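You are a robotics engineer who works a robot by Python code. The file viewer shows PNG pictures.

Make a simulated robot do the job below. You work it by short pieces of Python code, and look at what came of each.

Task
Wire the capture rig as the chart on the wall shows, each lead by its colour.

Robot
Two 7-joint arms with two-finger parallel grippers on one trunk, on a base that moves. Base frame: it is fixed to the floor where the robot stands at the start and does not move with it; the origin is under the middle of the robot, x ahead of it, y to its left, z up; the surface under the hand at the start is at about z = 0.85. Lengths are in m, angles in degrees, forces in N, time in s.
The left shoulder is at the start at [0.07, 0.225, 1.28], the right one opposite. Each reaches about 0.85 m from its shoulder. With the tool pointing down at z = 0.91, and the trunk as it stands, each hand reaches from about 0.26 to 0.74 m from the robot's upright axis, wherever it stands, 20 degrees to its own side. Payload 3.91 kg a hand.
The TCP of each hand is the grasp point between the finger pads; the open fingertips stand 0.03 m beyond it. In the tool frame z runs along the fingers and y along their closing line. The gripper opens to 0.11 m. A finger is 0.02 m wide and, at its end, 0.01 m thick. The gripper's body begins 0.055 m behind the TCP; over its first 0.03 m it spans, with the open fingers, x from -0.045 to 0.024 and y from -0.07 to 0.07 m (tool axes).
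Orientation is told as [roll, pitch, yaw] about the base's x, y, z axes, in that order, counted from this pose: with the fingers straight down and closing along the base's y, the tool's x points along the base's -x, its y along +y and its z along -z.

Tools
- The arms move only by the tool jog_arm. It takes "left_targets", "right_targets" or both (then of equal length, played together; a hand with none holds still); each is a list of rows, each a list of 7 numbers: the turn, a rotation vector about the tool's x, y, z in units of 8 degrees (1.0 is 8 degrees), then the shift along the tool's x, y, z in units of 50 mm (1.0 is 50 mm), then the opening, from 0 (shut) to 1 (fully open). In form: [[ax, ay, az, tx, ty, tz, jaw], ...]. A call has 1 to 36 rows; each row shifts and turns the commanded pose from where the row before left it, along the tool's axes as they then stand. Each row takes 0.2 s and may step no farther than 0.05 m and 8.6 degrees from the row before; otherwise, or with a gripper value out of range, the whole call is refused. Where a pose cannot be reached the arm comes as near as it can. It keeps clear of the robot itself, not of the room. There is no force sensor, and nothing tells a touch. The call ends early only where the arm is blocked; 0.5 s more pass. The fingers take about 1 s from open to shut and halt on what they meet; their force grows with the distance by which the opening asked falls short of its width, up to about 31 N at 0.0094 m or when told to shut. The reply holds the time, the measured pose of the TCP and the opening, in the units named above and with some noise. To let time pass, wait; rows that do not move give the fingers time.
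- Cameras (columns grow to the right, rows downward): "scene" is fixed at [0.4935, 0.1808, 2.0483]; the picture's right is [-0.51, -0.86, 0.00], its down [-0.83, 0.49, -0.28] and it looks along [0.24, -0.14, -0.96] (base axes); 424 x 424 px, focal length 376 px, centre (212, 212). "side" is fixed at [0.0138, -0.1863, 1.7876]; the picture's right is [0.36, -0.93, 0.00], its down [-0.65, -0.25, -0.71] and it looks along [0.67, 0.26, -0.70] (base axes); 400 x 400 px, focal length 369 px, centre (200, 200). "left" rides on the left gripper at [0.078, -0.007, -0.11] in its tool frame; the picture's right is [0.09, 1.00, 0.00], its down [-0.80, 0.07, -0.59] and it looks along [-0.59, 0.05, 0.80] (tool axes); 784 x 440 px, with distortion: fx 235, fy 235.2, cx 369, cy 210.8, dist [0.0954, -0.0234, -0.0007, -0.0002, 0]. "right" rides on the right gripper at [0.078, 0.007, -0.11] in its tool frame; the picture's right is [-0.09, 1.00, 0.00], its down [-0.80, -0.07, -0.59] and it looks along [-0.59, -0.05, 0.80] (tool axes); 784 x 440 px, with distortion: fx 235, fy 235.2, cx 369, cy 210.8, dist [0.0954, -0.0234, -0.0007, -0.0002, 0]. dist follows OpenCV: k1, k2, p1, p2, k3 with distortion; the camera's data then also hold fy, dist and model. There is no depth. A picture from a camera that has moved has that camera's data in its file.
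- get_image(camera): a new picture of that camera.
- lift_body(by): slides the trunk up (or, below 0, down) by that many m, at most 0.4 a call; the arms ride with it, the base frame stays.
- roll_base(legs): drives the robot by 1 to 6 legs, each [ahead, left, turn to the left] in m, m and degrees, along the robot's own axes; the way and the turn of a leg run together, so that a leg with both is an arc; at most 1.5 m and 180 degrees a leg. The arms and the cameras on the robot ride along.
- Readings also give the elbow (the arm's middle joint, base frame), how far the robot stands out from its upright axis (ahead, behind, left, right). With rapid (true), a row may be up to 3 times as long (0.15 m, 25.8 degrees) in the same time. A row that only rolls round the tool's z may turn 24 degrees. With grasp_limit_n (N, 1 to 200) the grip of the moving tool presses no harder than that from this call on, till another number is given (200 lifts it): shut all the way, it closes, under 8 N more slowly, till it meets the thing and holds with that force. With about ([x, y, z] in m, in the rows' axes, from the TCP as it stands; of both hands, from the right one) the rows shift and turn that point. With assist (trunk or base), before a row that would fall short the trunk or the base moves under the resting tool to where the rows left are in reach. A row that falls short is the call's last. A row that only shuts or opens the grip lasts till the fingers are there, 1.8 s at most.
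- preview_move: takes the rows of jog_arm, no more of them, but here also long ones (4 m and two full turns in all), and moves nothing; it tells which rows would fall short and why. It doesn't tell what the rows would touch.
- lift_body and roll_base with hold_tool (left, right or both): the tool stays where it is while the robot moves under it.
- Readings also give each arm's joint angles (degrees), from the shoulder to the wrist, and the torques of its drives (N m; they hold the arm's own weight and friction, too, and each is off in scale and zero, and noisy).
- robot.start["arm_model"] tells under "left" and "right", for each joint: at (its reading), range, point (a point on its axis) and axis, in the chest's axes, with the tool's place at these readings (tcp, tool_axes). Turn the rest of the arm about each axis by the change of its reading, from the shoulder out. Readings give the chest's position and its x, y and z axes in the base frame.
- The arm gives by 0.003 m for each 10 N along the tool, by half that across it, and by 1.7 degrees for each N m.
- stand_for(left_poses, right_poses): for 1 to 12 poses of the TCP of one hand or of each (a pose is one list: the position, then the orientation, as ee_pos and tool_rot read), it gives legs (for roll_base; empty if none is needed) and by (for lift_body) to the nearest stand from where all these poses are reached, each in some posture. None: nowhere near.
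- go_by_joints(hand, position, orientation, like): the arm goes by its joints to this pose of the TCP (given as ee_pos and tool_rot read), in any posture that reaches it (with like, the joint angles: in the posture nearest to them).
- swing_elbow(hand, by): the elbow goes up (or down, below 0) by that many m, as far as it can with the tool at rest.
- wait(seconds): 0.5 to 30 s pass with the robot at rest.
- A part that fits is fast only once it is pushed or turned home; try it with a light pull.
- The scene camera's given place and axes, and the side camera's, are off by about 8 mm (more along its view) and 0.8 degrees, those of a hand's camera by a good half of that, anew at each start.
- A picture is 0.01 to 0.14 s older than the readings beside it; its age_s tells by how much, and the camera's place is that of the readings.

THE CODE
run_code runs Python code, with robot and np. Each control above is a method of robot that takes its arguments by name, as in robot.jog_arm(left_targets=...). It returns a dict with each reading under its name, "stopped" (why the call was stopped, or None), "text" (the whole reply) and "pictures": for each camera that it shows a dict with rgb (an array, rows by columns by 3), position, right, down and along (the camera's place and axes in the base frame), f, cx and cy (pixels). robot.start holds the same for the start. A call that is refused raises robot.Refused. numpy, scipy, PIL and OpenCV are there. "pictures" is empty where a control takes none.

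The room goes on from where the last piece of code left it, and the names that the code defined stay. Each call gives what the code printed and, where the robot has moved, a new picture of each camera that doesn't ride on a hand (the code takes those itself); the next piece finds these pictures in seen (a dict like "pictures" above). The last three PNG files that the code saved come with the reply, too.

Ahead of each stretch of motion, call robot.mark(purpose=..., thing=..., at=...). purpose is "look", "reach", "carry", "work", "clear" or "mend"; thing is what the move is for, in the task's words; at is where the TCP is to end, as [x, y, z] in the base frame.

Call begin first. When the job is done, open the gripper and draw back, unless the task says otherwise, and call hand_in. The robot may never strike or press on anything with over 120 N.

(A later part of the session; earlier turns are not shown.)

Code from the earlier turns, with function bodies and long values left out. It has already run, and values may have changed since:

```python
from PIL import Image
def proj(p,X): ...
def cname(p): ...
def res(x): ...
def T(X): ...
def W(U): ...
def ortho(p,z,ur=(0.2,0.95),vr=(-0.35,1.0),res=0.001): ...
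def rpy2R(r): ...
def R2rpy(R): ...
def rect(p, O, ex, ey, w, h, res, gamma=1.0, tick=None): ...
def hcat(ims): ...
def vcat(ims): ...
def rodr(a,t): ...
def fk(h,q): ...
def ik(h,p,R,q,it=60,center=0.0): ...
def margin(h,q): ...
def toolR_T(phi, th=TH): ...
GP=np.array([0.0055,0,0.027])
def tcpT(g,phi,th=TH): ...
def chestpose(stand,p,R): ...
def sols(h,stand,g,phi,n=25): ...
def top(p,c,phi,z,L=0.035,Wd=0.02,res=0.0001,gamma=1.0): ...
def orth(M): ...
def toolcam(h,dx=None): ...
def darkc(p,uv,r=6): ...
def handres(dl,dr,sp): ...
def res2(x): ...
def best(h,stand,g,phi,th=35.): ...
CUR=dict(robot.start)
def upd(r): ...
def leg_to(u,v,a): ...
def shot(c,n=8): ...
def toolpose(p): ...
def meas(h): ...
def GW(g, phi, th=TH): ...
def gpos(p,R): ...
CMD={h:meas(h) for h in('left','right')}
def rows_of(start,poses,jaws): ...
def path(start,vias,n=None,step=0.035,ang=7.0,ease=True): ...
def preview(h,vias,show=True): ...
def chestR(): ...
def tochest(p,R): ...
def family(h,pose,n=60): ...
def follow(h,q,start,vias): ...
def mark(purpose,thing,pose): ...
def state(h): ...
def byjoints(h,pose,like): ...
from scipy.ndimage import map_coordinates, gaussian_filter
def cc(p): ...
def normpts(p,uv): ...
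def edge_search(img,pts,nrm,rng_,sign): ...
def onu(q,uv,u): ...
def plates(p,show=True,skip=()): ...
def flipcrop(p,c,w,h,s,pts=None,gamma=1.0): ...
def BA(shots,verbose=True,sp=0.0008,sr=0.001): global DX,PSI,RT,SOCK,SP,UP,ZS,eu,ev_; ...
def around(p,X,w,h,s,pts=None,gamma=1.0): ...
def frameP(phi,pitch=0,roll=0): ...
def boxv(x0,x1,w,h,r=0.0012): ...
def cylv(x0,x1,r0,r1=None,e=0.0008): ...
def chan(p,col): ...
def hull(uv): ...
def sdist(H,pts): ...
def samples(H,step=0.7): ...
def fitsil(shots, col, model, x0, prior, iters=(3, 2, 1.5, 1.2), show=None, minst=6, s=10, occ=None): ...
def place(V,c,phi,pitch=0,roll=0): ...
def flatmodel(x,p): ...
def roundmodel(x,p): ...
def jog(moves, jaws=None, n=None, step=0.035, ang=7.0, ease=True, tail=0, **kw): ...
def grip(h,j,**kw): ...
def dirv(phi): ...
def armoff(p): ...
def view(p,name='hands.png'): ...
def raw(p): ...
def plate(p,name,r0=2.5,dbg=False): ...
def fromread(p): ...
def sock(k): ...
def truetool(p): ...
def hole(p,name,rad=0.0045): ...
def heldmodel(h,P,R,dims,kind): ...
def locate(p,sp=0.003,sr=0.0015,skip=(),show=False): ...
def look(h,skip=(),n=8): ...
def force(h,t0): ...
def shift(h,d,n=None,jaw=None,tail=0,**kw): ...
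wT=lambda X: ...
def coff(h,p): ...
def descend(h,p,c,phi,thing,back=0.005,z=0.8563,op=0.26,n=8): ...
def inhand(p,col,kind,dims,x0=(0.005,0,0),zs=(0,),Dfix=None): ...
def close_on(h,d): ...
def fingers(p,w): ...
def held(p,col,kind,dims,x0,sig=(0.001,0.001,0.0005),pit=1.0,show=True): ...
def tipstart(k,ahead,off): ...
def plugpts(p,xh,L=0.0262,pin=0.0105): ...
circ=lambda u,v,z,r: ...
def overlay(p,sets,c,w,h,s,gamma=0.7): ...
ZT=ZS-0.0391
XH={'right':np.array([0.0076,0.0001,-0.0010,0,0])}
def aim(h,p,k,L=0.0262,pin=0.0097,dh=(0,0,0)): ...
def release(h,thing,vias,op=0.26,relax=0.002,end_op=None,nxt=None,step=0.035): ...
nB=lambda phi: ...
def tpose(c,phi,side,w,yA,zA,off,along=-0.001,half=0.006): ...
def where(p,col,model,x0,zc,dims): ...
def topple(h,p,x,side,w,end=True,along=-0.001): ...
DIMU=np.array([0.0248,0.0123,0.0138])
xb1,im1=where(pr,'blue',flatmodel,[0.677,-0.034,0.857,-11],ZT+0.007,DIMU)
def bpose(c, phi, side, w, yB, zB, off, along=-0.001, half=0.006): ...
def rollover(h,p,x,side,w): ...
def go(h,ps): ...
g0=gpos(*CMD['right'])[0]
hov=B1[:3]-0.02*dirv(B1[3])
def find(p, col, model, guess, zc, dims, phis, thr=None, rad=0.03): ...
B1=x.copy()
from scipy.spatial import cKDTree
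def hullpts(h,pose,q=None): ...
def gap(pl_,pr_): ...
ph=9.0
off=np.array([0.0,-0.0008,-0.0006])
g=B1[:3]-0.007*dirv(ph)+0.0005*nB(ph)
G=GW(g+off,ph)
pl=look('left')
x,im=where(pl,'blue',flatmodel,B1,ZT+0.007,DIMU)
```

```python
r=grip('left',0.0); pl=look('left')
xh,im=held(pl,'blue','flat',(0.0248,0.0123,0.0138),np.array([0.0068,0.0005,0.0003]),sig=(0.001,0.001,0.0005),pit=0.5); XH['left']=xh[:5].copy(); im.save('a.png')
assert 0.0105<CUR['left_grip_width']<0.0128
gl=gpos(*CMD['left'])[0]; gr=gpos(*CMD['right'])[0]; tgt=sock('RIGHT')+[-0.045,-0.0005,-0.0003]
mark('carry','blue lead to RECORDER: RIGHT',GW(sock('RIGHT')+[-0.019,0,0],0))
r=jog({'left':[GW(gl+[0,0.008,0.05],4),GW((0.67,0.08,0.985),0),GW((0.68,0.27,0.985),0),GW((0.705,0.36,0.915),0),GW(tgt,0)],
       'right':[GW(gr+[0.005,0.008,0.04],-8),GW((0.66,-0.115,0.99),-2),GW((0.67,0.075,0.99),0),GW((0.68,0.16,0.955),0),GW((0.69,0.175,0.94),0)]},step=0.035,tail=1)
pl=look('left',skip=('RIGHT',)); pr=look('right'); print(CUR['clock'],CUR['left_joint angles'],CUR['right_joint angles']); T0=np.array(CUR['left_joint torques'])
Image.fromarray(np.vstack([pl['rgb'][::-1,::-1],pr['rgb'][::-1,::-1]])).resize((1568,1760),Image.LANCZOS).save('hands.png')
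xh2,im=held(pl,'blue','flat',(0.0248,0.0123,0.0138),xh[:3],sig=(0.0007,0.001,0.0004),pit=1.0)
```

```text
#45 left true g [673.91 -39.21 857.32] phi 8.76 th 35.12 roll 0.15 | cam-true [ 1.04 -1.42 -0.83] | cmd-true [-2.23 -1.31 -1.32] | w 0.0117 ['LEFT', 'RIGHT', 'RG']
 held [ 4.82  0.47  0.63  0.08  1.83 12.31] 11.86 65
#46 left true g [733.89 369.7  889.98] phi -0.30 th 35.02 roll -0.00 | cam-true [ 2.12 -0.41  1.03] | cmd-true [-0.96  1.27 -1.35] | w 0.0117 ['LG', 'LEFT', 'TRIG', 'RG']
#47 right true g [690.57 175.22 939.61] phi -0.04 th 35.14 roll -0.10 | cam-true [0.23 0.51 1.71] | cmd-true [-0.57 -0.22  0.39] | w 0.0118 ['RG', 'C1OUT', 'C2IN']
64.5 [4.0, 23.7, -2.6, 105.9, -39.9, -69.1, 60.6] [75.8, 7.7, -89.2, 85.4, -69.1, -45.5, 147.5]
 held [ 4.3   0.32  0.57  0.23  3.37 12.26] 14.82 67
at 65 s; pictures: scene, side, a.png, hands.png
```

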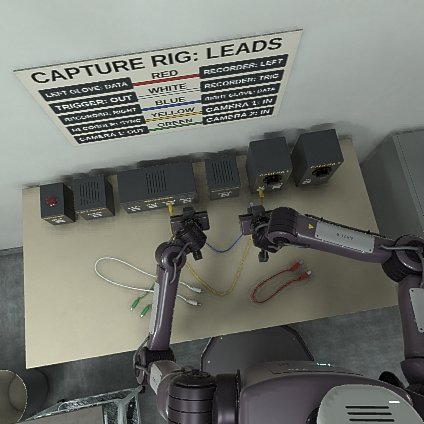

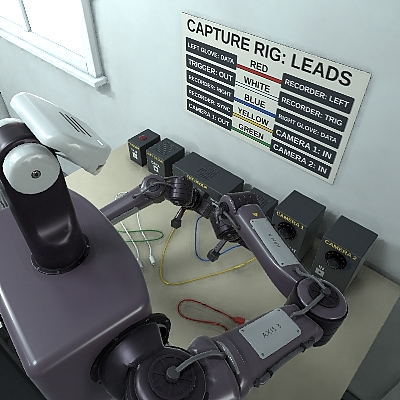

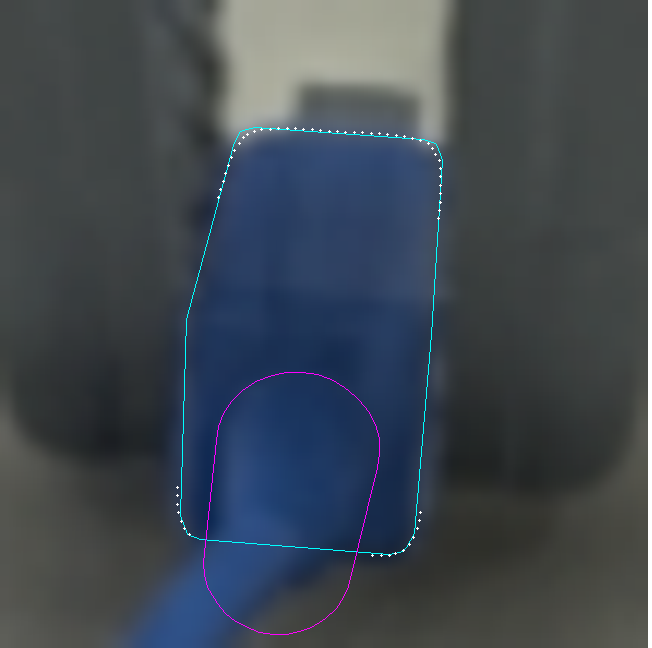

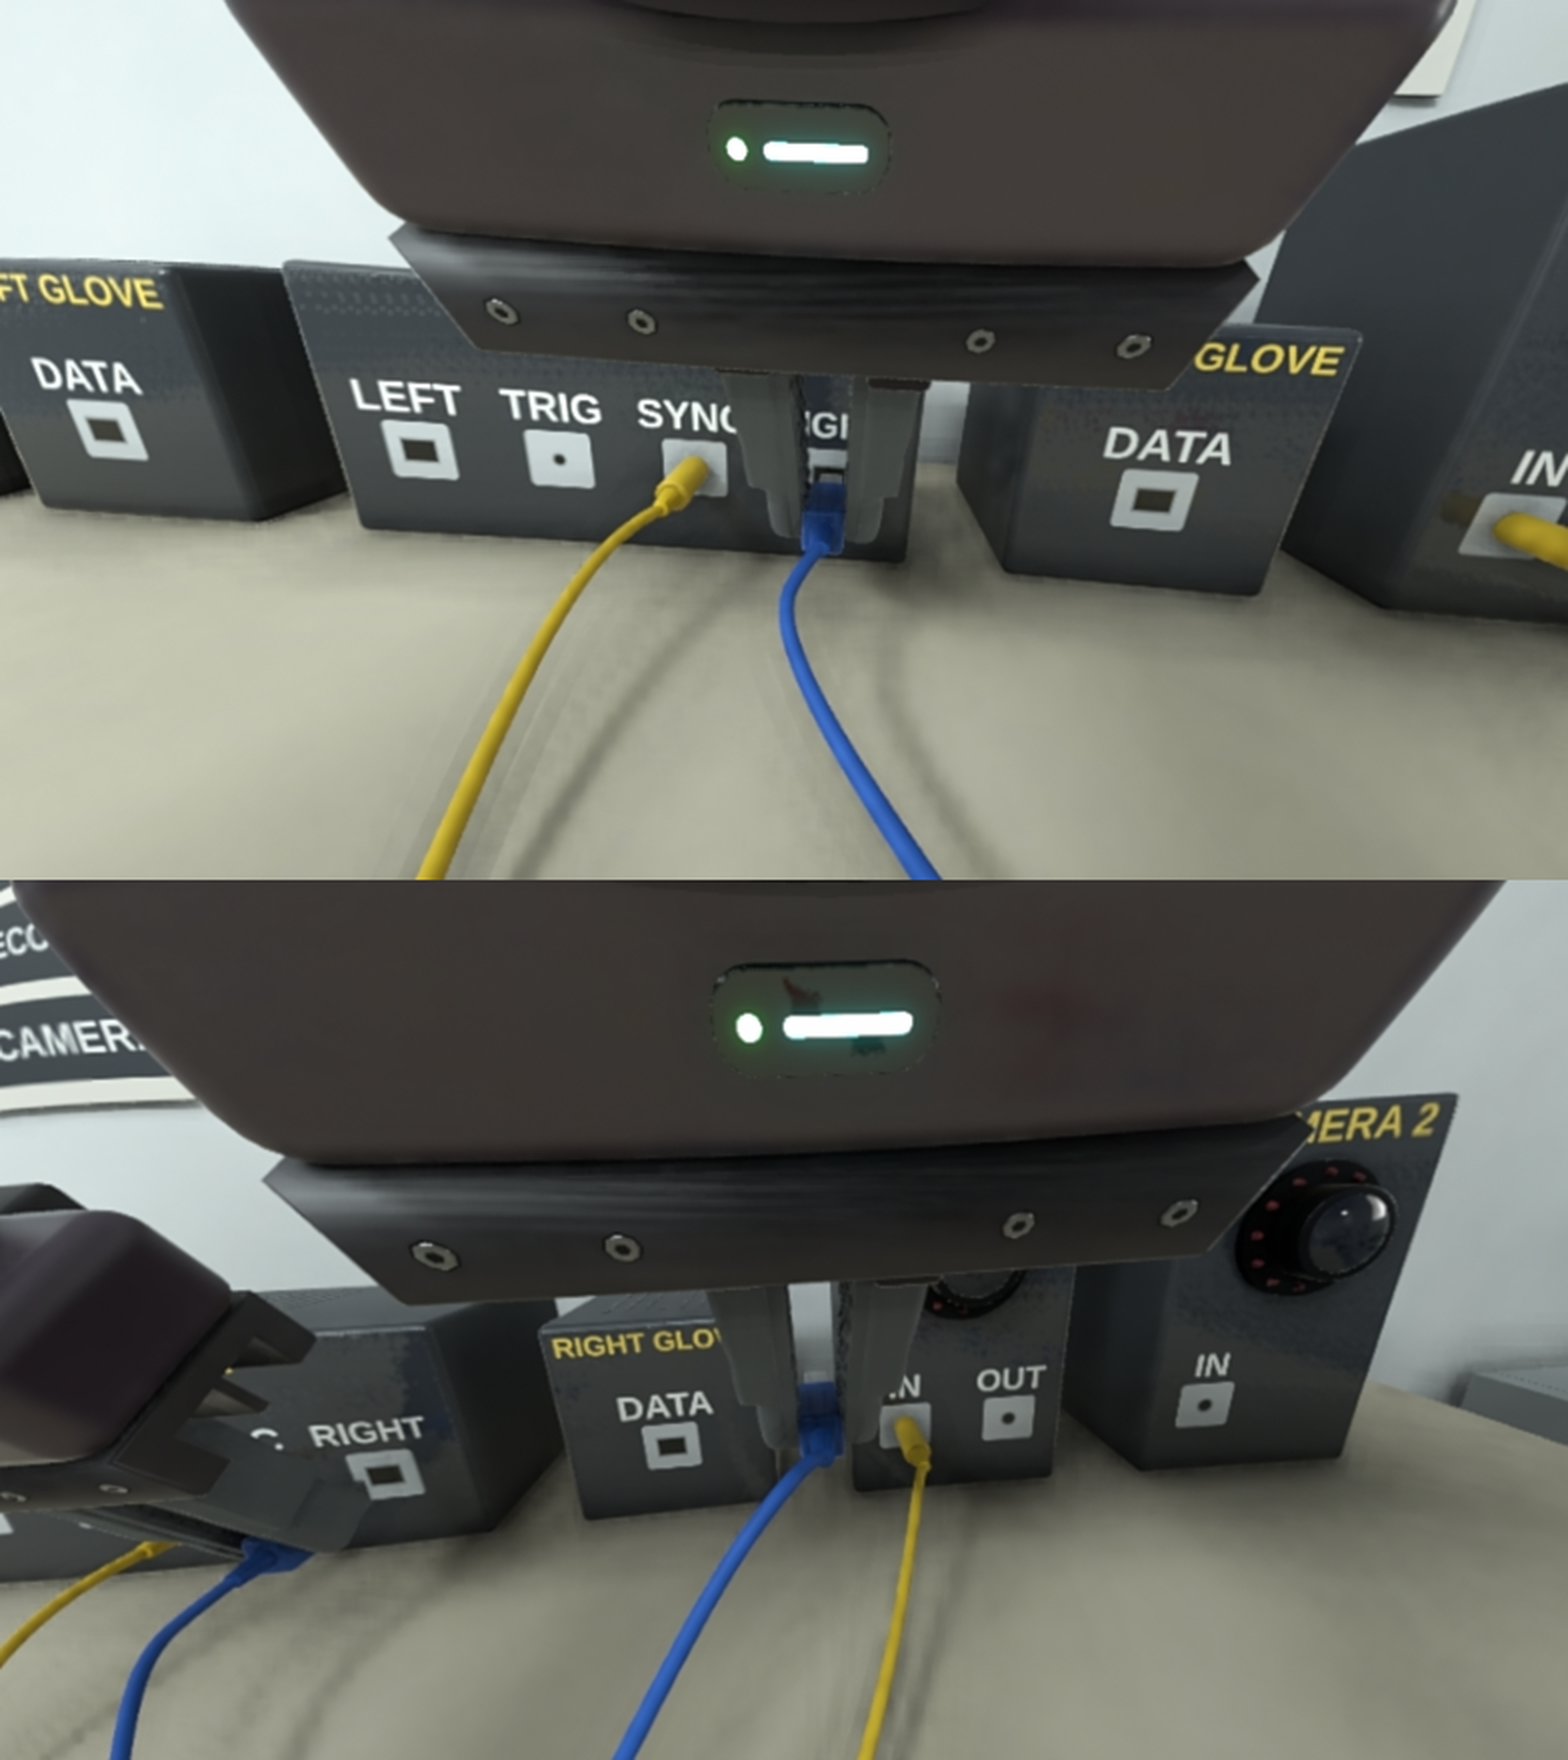

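```python
def flatsets(p,xh,tw=0.008,th=0.0117,bw=0.012,bh=0.014):
    P_,R_=truetool(p); Rp=R_@toolR_T(0).T; Rq=Rp@frameP(xh[3],xh[4]); c=P_+R_@GP+Rp@xh[:3]
    return [(boxv(-0.0122,0.0122,bw,bh)@Rq.T+c,(255,0,0)),(boxv(0.0122,0.0245,tw,th,0.0003)@Rq.T+c,(0,255,255))]
holeset=lambda k:(W([sock(k)+[0,a*0.0065,b*0.0046] for a,b in[(-1,-1),(1,-1),(1,1),(-1,1)]]),(0,255,0))
xa=np.array([0.0062,0.0004,0.0,0,0]); S=flatsets(pl,xa)+[holeset('RIGHT')]
c=W(sock('RIGHT')+[-0.03,0,0])
vcat([hcat([overlay(pr,S,c,55,35,10,0.6),overlay(pl,S,c,25,35,10,0.6)]),hcat([overlay(pr,[],c,55,35,10,0.6),overlay(pl,[],c,25,35,10,0.6)])]).save('a.png')
```

```text
at 65 s; pictures: a.png
```

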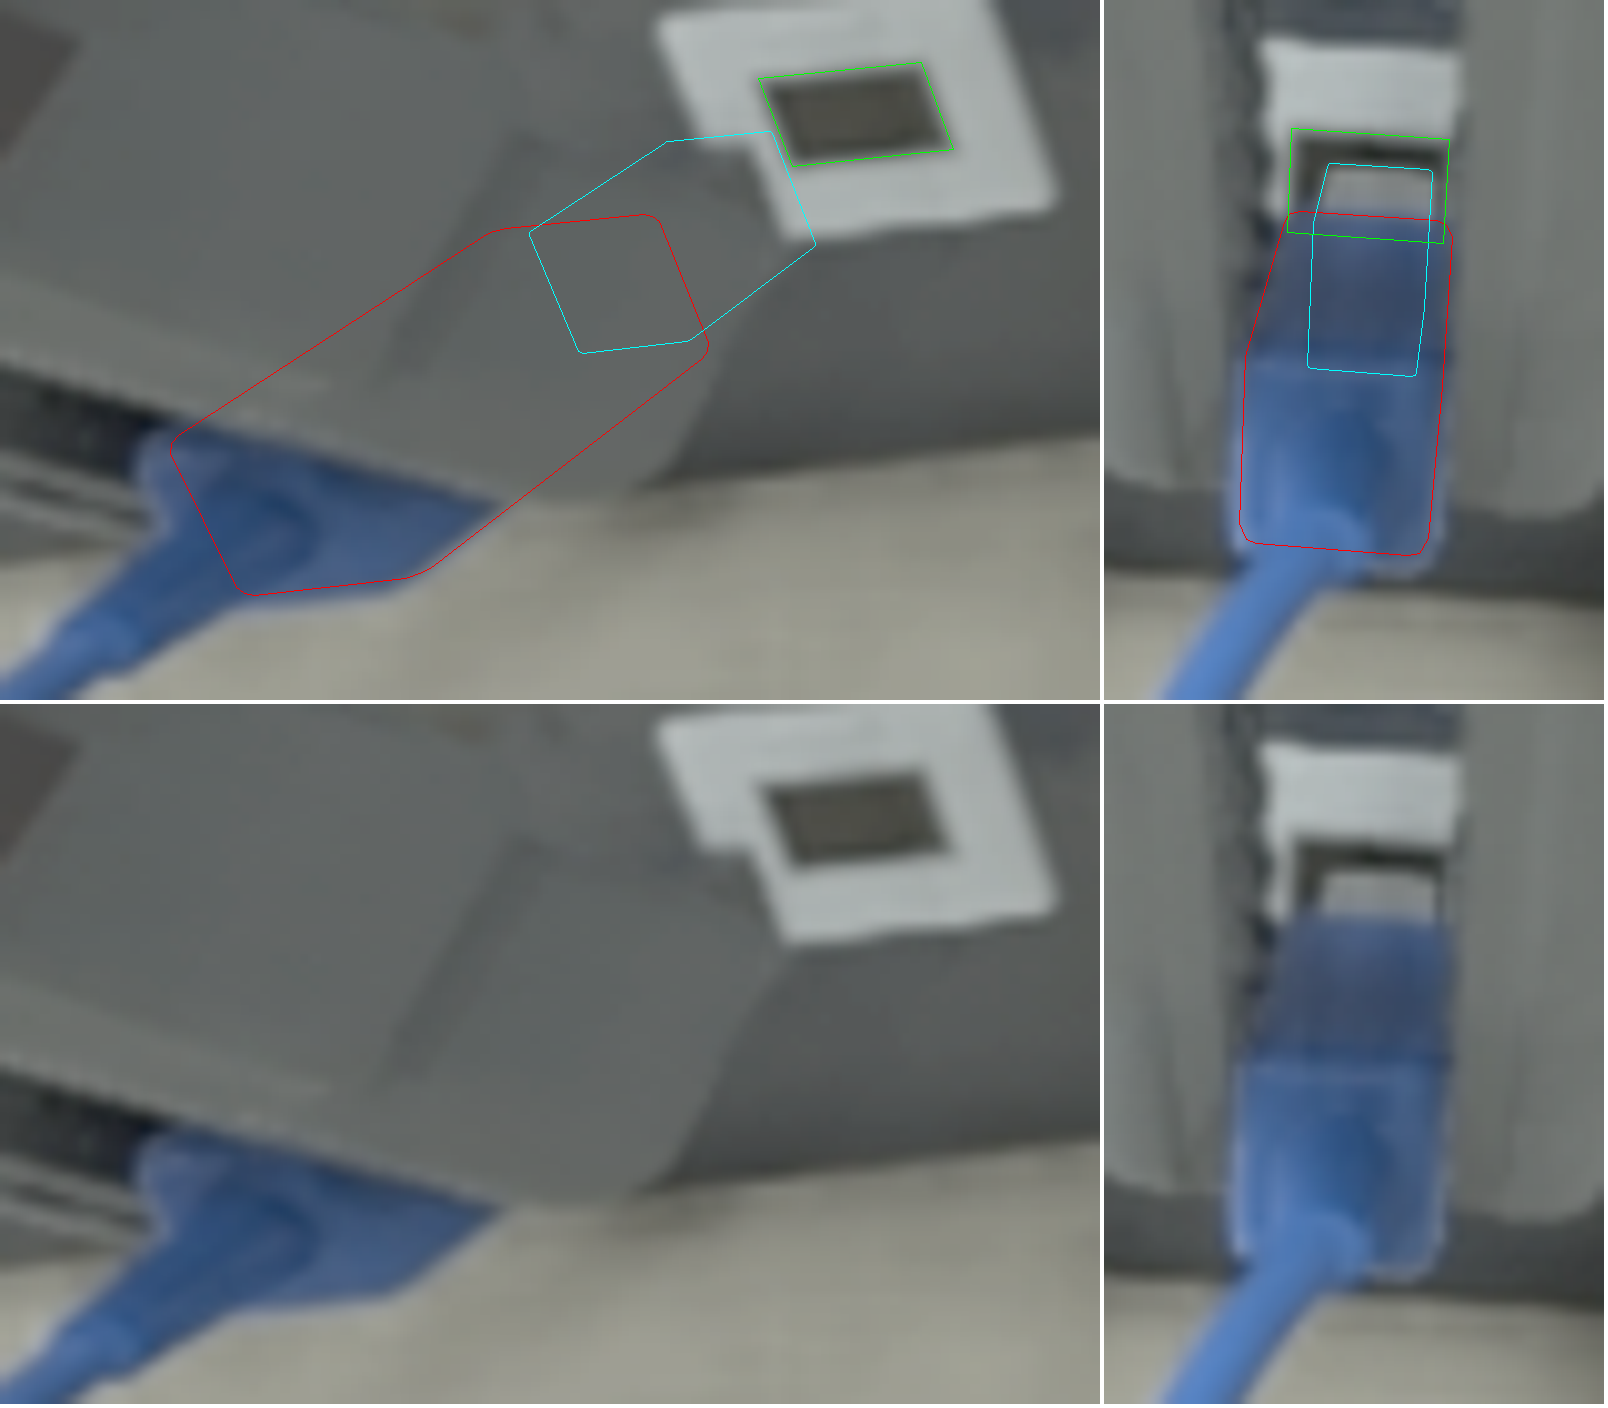

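```python
XH['left']=np.array([0.0046,0.0004,0.0006,0,0.5]); FL=dict(L=0.0244,pin=0.0123)
e=aim('left',pl,'RIGHT',**FL)
mark('work','blue lead into RECORDER: RIGHT',GW(sock('RIGHT')+[-0.017,0,0],0))
def tomouth(h,p,e,short=0.0015,neutral=(0.0,0.0003,0.0)):
    c=coff(h,p); d=e-0.6*(c-np.array(neutral)); P_,R=CMD[h]
    return jog({h:[(P_+W([d[0]*0.4,d[1],d[2]]),R),(P_+W([d[0]-short,d[1],d[2]]),R)]},n=4)
r=tomouth('left',pl,e)
pl=look('left',skip=('RIGHT',)); e=aim('left',pl,'RIGHT',**FL); print('force',force('left',T0))
pr=shot('right'); locate(pr,skip=('RIGHT',)); S=flatsets(pl,XH['left'])+[holeset('RIGHT')]; c=W(sock('RIGHT')+[-0.018,0,0])
vcat([hcat([overlay(pr,S,c,55,35,10,0.6),overlay(pl,S,c,25,35,10,0.6)]),hcat([overlay(pr,[],c,55,35,10,0.6),overlay(pl,[],c,25,35,10,0.6)])]).save('a.png')
```

```text
tip->hole [14.94  1.52 -1.88]  front->plate 27.24
#48 left true g [747.32 370.97 887.32] phi -0.25 th 35.00 roll -0.04 | cam-true [1.02 0.14 1.44] | cmd-true [-0.37  0.94  0.25] | w 0.0117 ['LG', 'LEFT', 'TRIG', 'RG']
   tip->hole [1.51 0.22 0.8 ]  front->plate 13.81
force [-0.358  -0.557   0.3921]
at 66 s; pictures: scene, side, a.png
```

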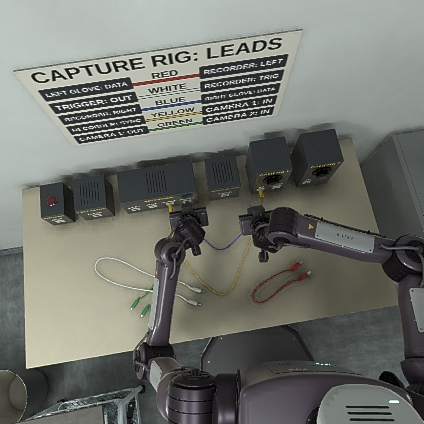

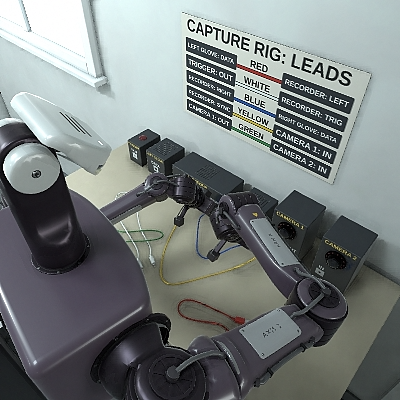

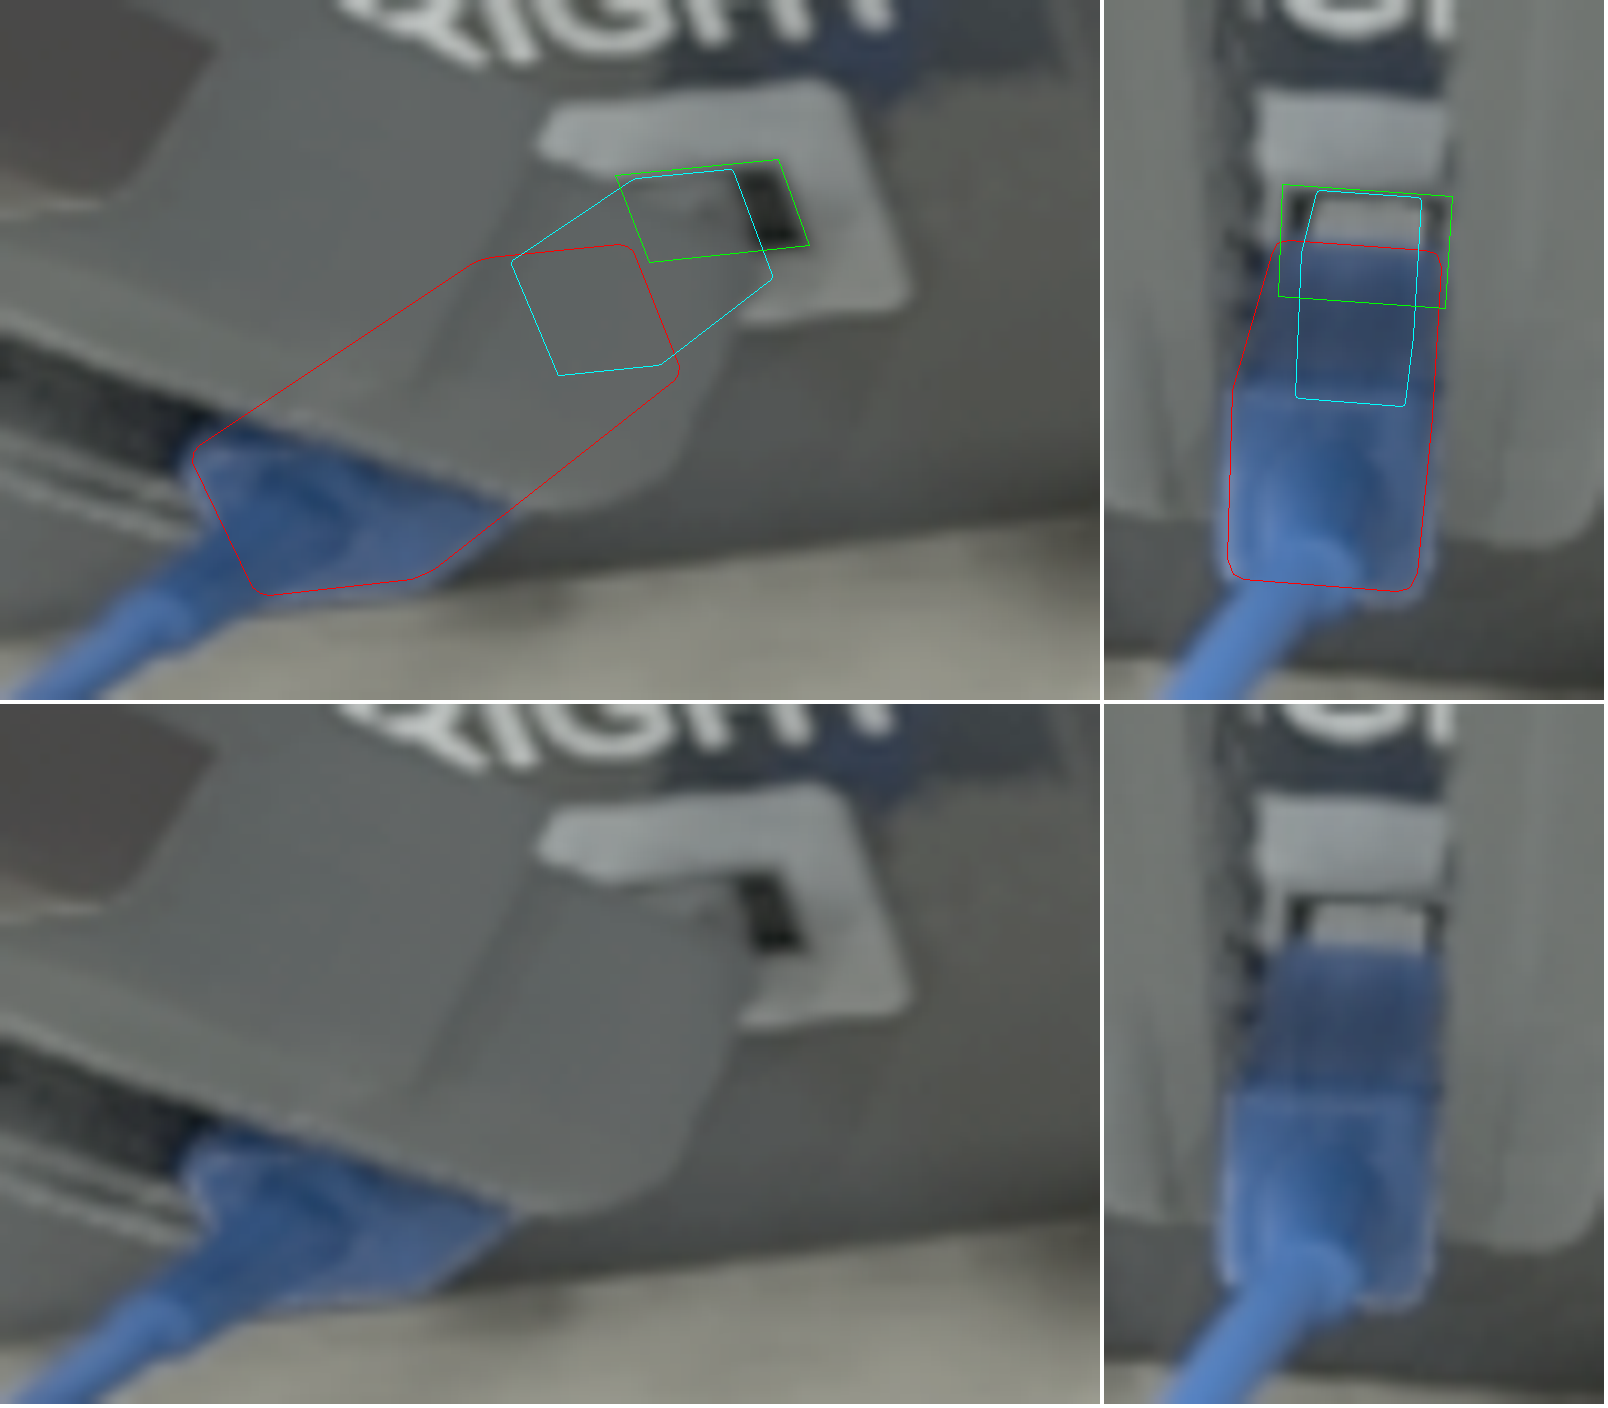

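```python
XH['left']=np.array([0.0047,0.0004,0.0003,0,0.3]); e=aim('left',pl,'RIGHT',**FL)
def enter(h,e,depth=0.0045):
    p,R=CMD[h]; a=max(e[0],0); return go(h,[(p+W([s,e[1],e[2]]),R) for s in(0,a*0.7,a+depth*0.35,a+depth)])
r=enter('left',e)
pl=look('left',skip=('RIGHT',)); e=aim('left',pl,'RIGHT',**FL); print('force',force('left',T0))
pr=shot('right'); locate(pr,skip=('RIGHT',)); S=flatsets(pl,XH['left'])+[holeset('RIGHT')]; c=W(sock('RIGHT')+[-0.018,0,0])
vcat([hcat([overlay(pr,S,c,55,35,10,0.6),overlay(pl,S,c,25,35,10,0.6)]),hcat([overlay(pr,[],c,55,35,10,0.6),overlay(pl,[],c,25,35,10,0.6)])]).save('a.png')
```

```text
tip->hole [1.41 0.22 1.18]  front->plate 13.71
#50 left true g [748.3  371.3  888.14] phi -0.32 th 34.37 roll 0.12 | cam-true [ 1.99  1.16 -0.08] | cmd-true [4.57 0.83 0.61] | w 0.0117 ['LG', 'LEFT', 'TRIG', 'RG']
   tip->hole [ 0.43 -0.07  0.68]  front->plate 12.73
force [10.6383 -1.4362 -0.601 ]
at 67 s; pictures: scene, side, a.png
```

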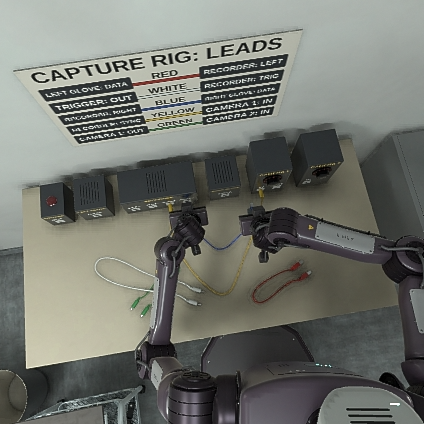

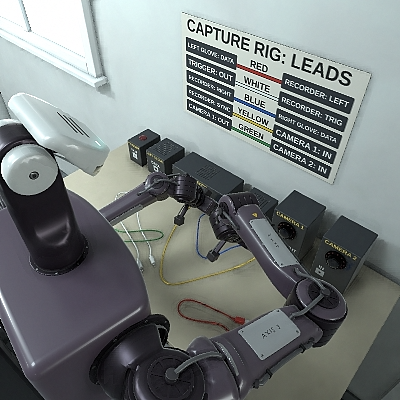

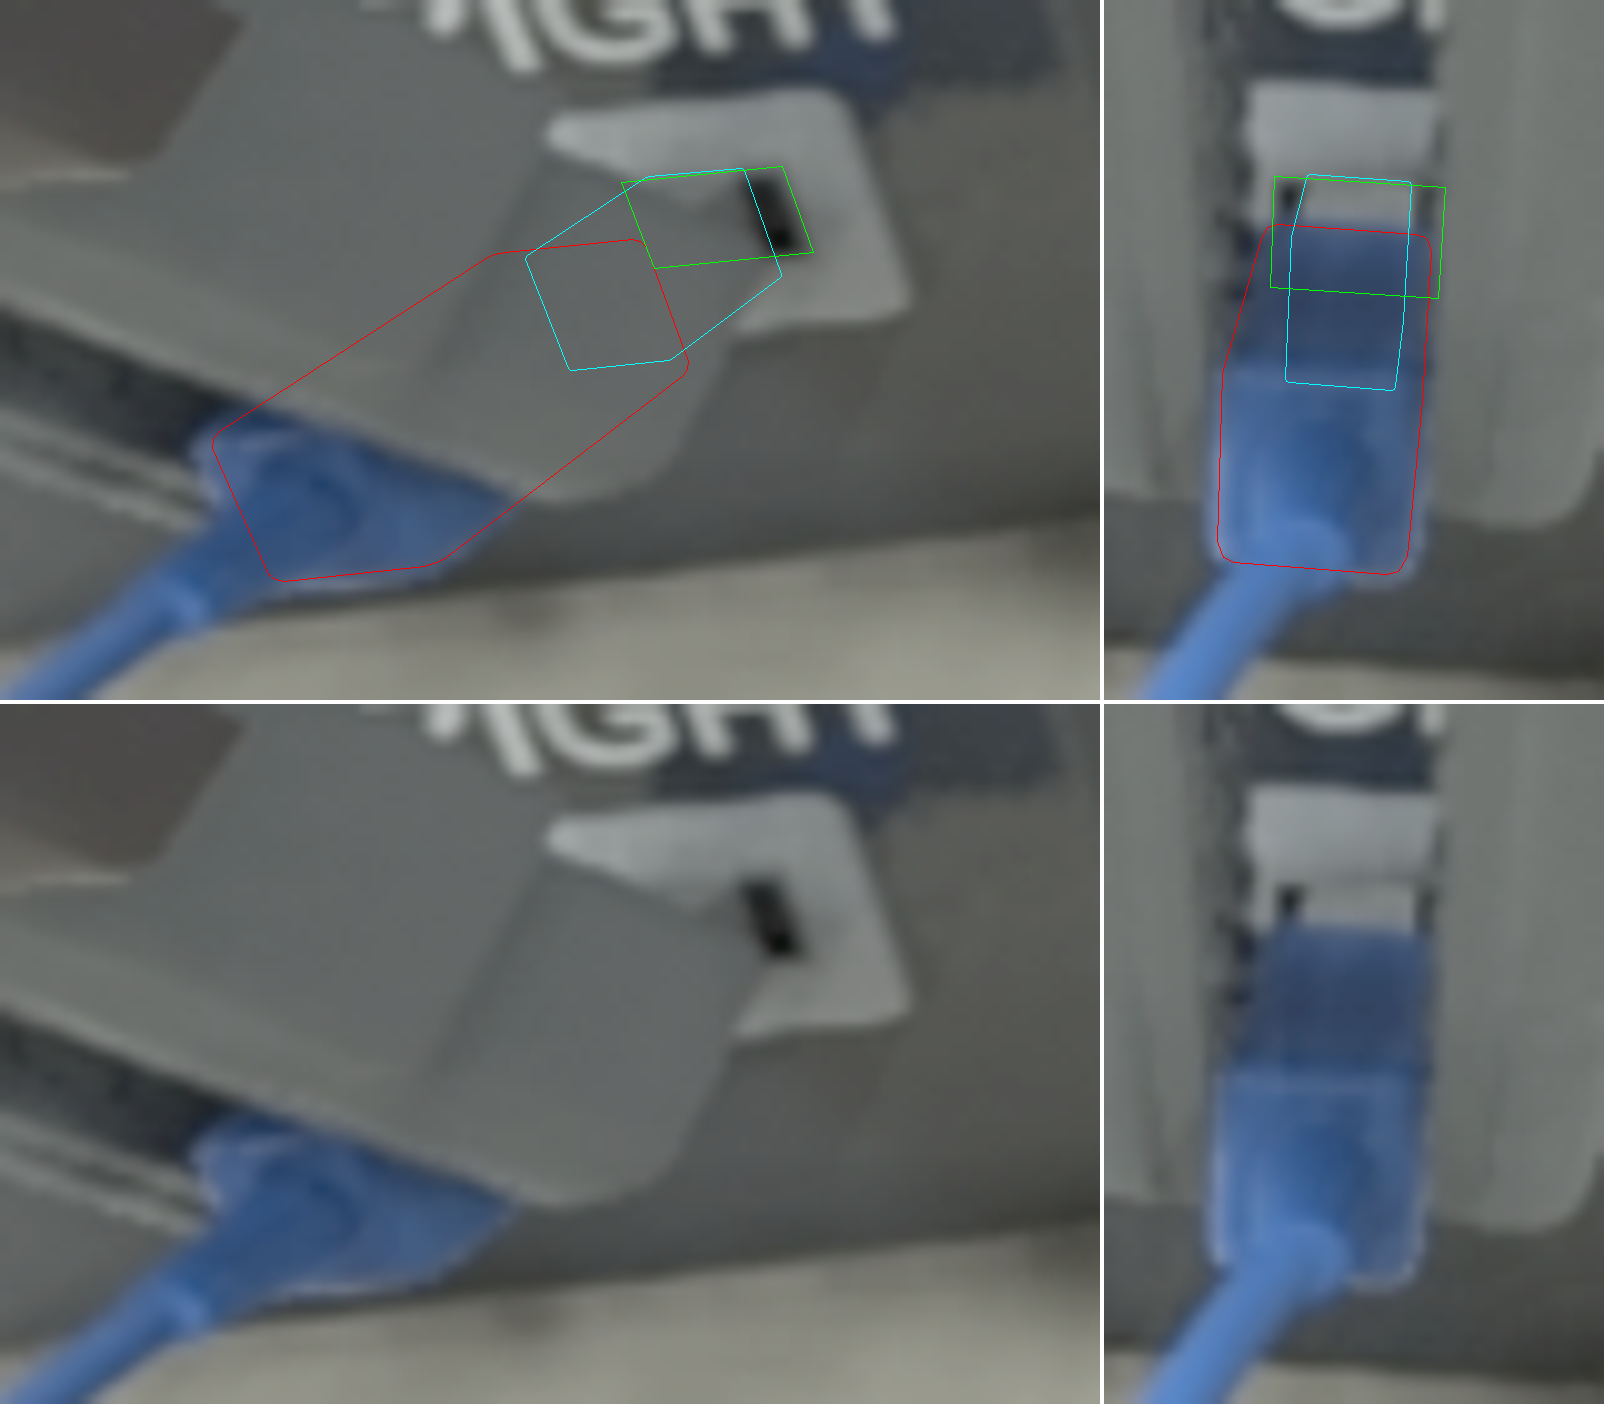

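```python
p,R=CMD['left']
r=go('left',[(p+W(d),R) for d in([-0.0038,0,0],[-0.0038,0,0.0004],[-0.003,0,0.0007],[-0.0025,0,0.0007])])
pl=look('left',skip=('RIGHT',)); e=aim('left',pl,'RIGHT',**FL); print('force',force('left',T0))
pr=shot('right'); locate(pr,skip=('RIGHT',)); S=flatsets(pl,XH['left'])+[holeset('RIGHT')]; c=W(sock('RIGHT')+[-0.018,0,0])
vcat([hcat([overlay(pr,S,c,55,35,10,0.6),overlay(pl,S,c,25,35,10,0.6)]),hcat([overlay(pr,[],c,55,35,10,0.6),overlay(pl,[],c,25,35,10,0.6)])]).save('a.png')
```

```text
#52 left true g [748.23 370.95 888.32] phi -0.25 th 34.35 roll 0.19 | cam-true [2.05 1.22 0.01] | cmd-true [2.13 1.18 1.13] | w 0.0117 ['LG', 'LEFT', 'TRIG', 'RG']
   tip->hole [0.5  0.24 0.51]  front->plate 12.80
force [ 7.0304 -0.5195  1.4314]
at 68 s; pictures: scene, side, a.png
```

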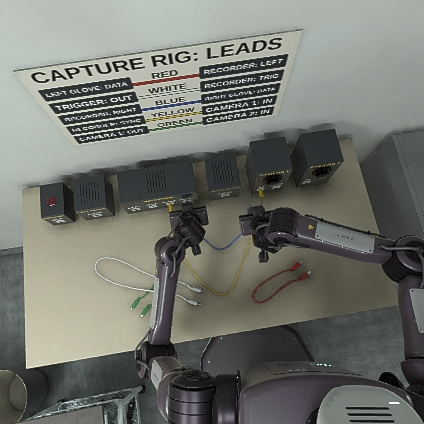

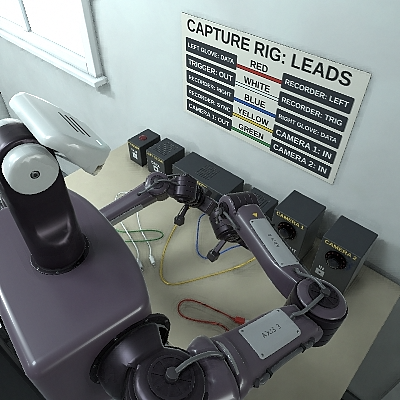

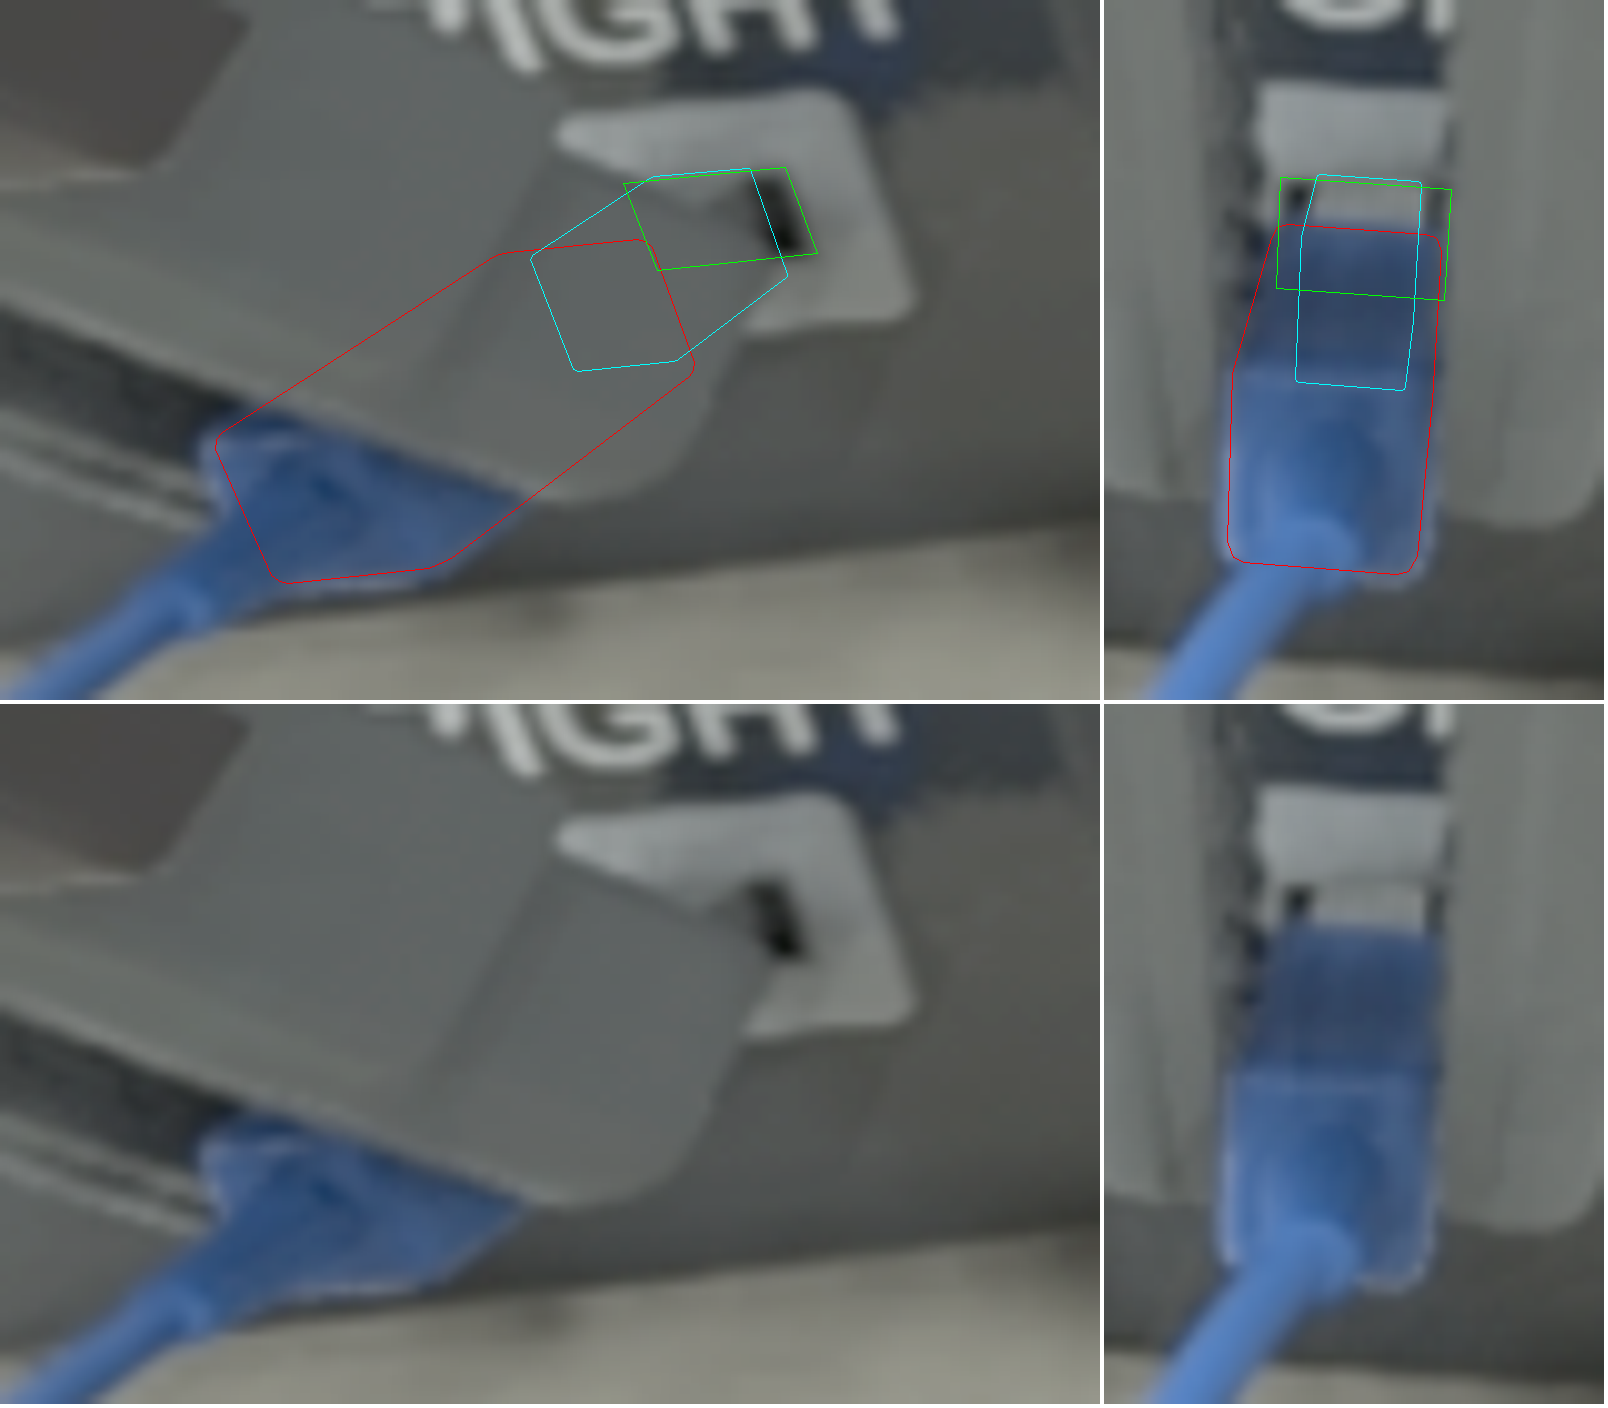

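```python
p,R=CMD['left']
r=go('left',[(p+W(d),R) for d in([-0.004,0,0.0001],[-0.0045,0,0.0002])])
pl=look('left',skip=('RIGHT',)); XH['left']=np.array([0.0048,0.0004,0.0,0,0.0]); e=aim('left',pl,'RIGHT',**FL); print('force',force('left',T0))
r=enter('left',e,0.003)
pl=look('left',skip=('RIGHT',)); e=aim('left',pl,'RIGHT',**FL); print('force',force('left',T0))
pr=shot('right'); locate(pr,skip=('RIGHT',)); S=flatsets(pl,XH['left'])+[holeset('RIGHT')]; c=W(sock('RIGHT')+[-0.018,0,0])
vcat([hcat([overlay(pr,S,c,55,35,10,0.6),overlay(pl,S,c,25,35,10,0.6)]),hcat([overlay(pr,[],c,55,35,10,0.6),overlay(pl,[],c,25,35,10,0.6)])]).save('a.png')
```

```text
#54 left true g [747.27 371.07 890.83] phi -0.29 th 34.95 roll 0.01 | cam-true [1.69 1.43 0.91] | cmd-true [-1.41  1.06 -1.18] | w 0.0117 ['LG', 'LEFT', 'TRIG', 'RG']
   tip->hole [ 1.36  0.14 -1.87]  front->plate 13.66
force [ 2.9042 -1.7002 -1.4892]
#55 left true g [748.14 371.68 888.05] phi -0.23 th 34.66 roll 0.10 | cam-true [ 1.29 -0.36 -0.9 ] | cmd-true [ 2.08  0.6  -0.27] | w 0.0117 ['LG', 'LEFT', 'TRIG', 'RG']
   tip->hole [ 0.49 -0.49  1.06]  front->plate 12.79
force [ 7.8536 -1.8069 -1.2666]
at 70 s; pictures: scene, side, a.png
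```

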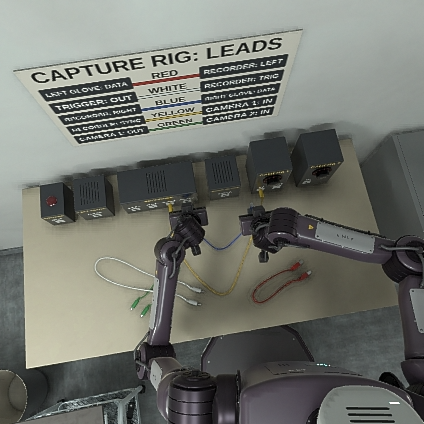

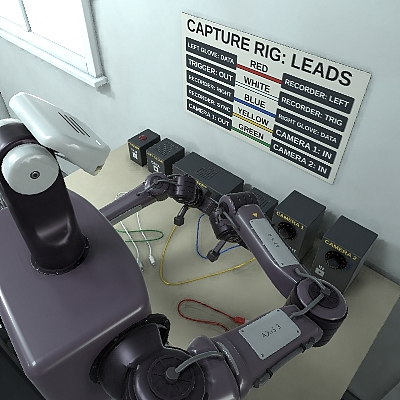

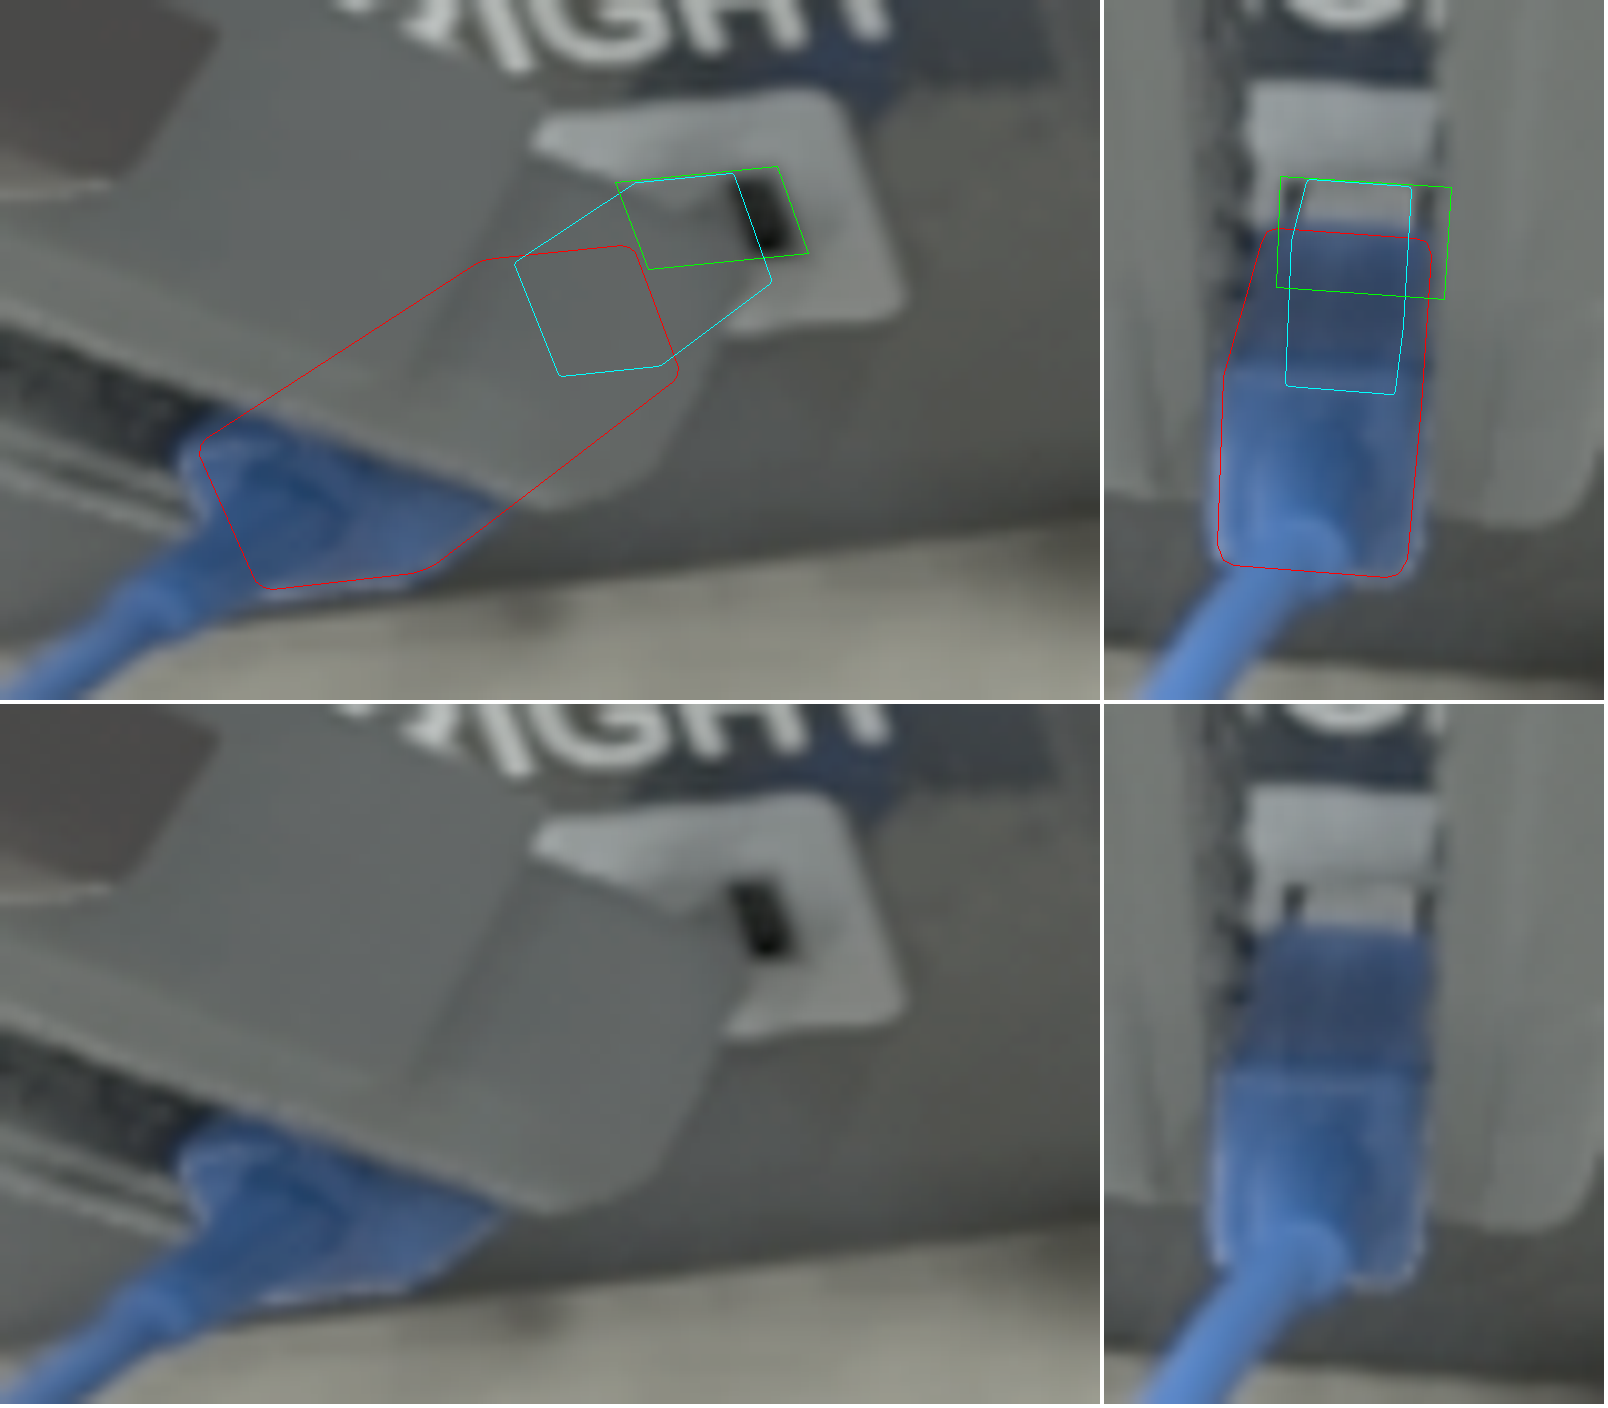

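```python
g=gpos(*CMD['left'])[0]; print(g)
r=go('left',[GW((u,0.3720,z),0) for u,z in[(0.746,0.8885),(0.7435,0.8893),(0.7445,0.8894),(0.746,0.8894),(0.7475,0.8894),(0.749,0.8894),(0.7505,0.8894)]])
pl=look('left',skip=('RIGHT',)); e=aim('left',pl,'RIGHT',**FL); print('force',force('left',T0))
pr=shot('right'); locate(pr,skip=('RIGHT',)); S=flatsets(pl,XH['left'])+[holeset('RIGHT')]; c=W(sock('RIGHT')+[-0.018,0,0])
vcat([hcat([overlay(pr,S,c,55,35,10,0.6),overlay(pl,S,c,25,35,10,0.6)]),hcat([overlay(pr,[],c,55,35,10,0.6),overlay(pl,[],c,25,35,10,0.6)])]).save('a.png')
```

```text
[0.7502 0.3723 0.8878]
#57 left true g [748.01 371.69 890.01] phi -0.36 th 34.80 roll 0.02 | cam-true [1.83 0.44 0.86] | cmd-true [ 2.49  0.31 -0.61] | w 0.0117 ['LG', 'LEFT', 'TRIG', 'RG']
   tip->hole [ 0.62 -0.44 -0.98]  front->plate 12.92
force [ 9.6952 -1.686  -2.0066]
at 72 s; pictures: scene, side, a.png
```

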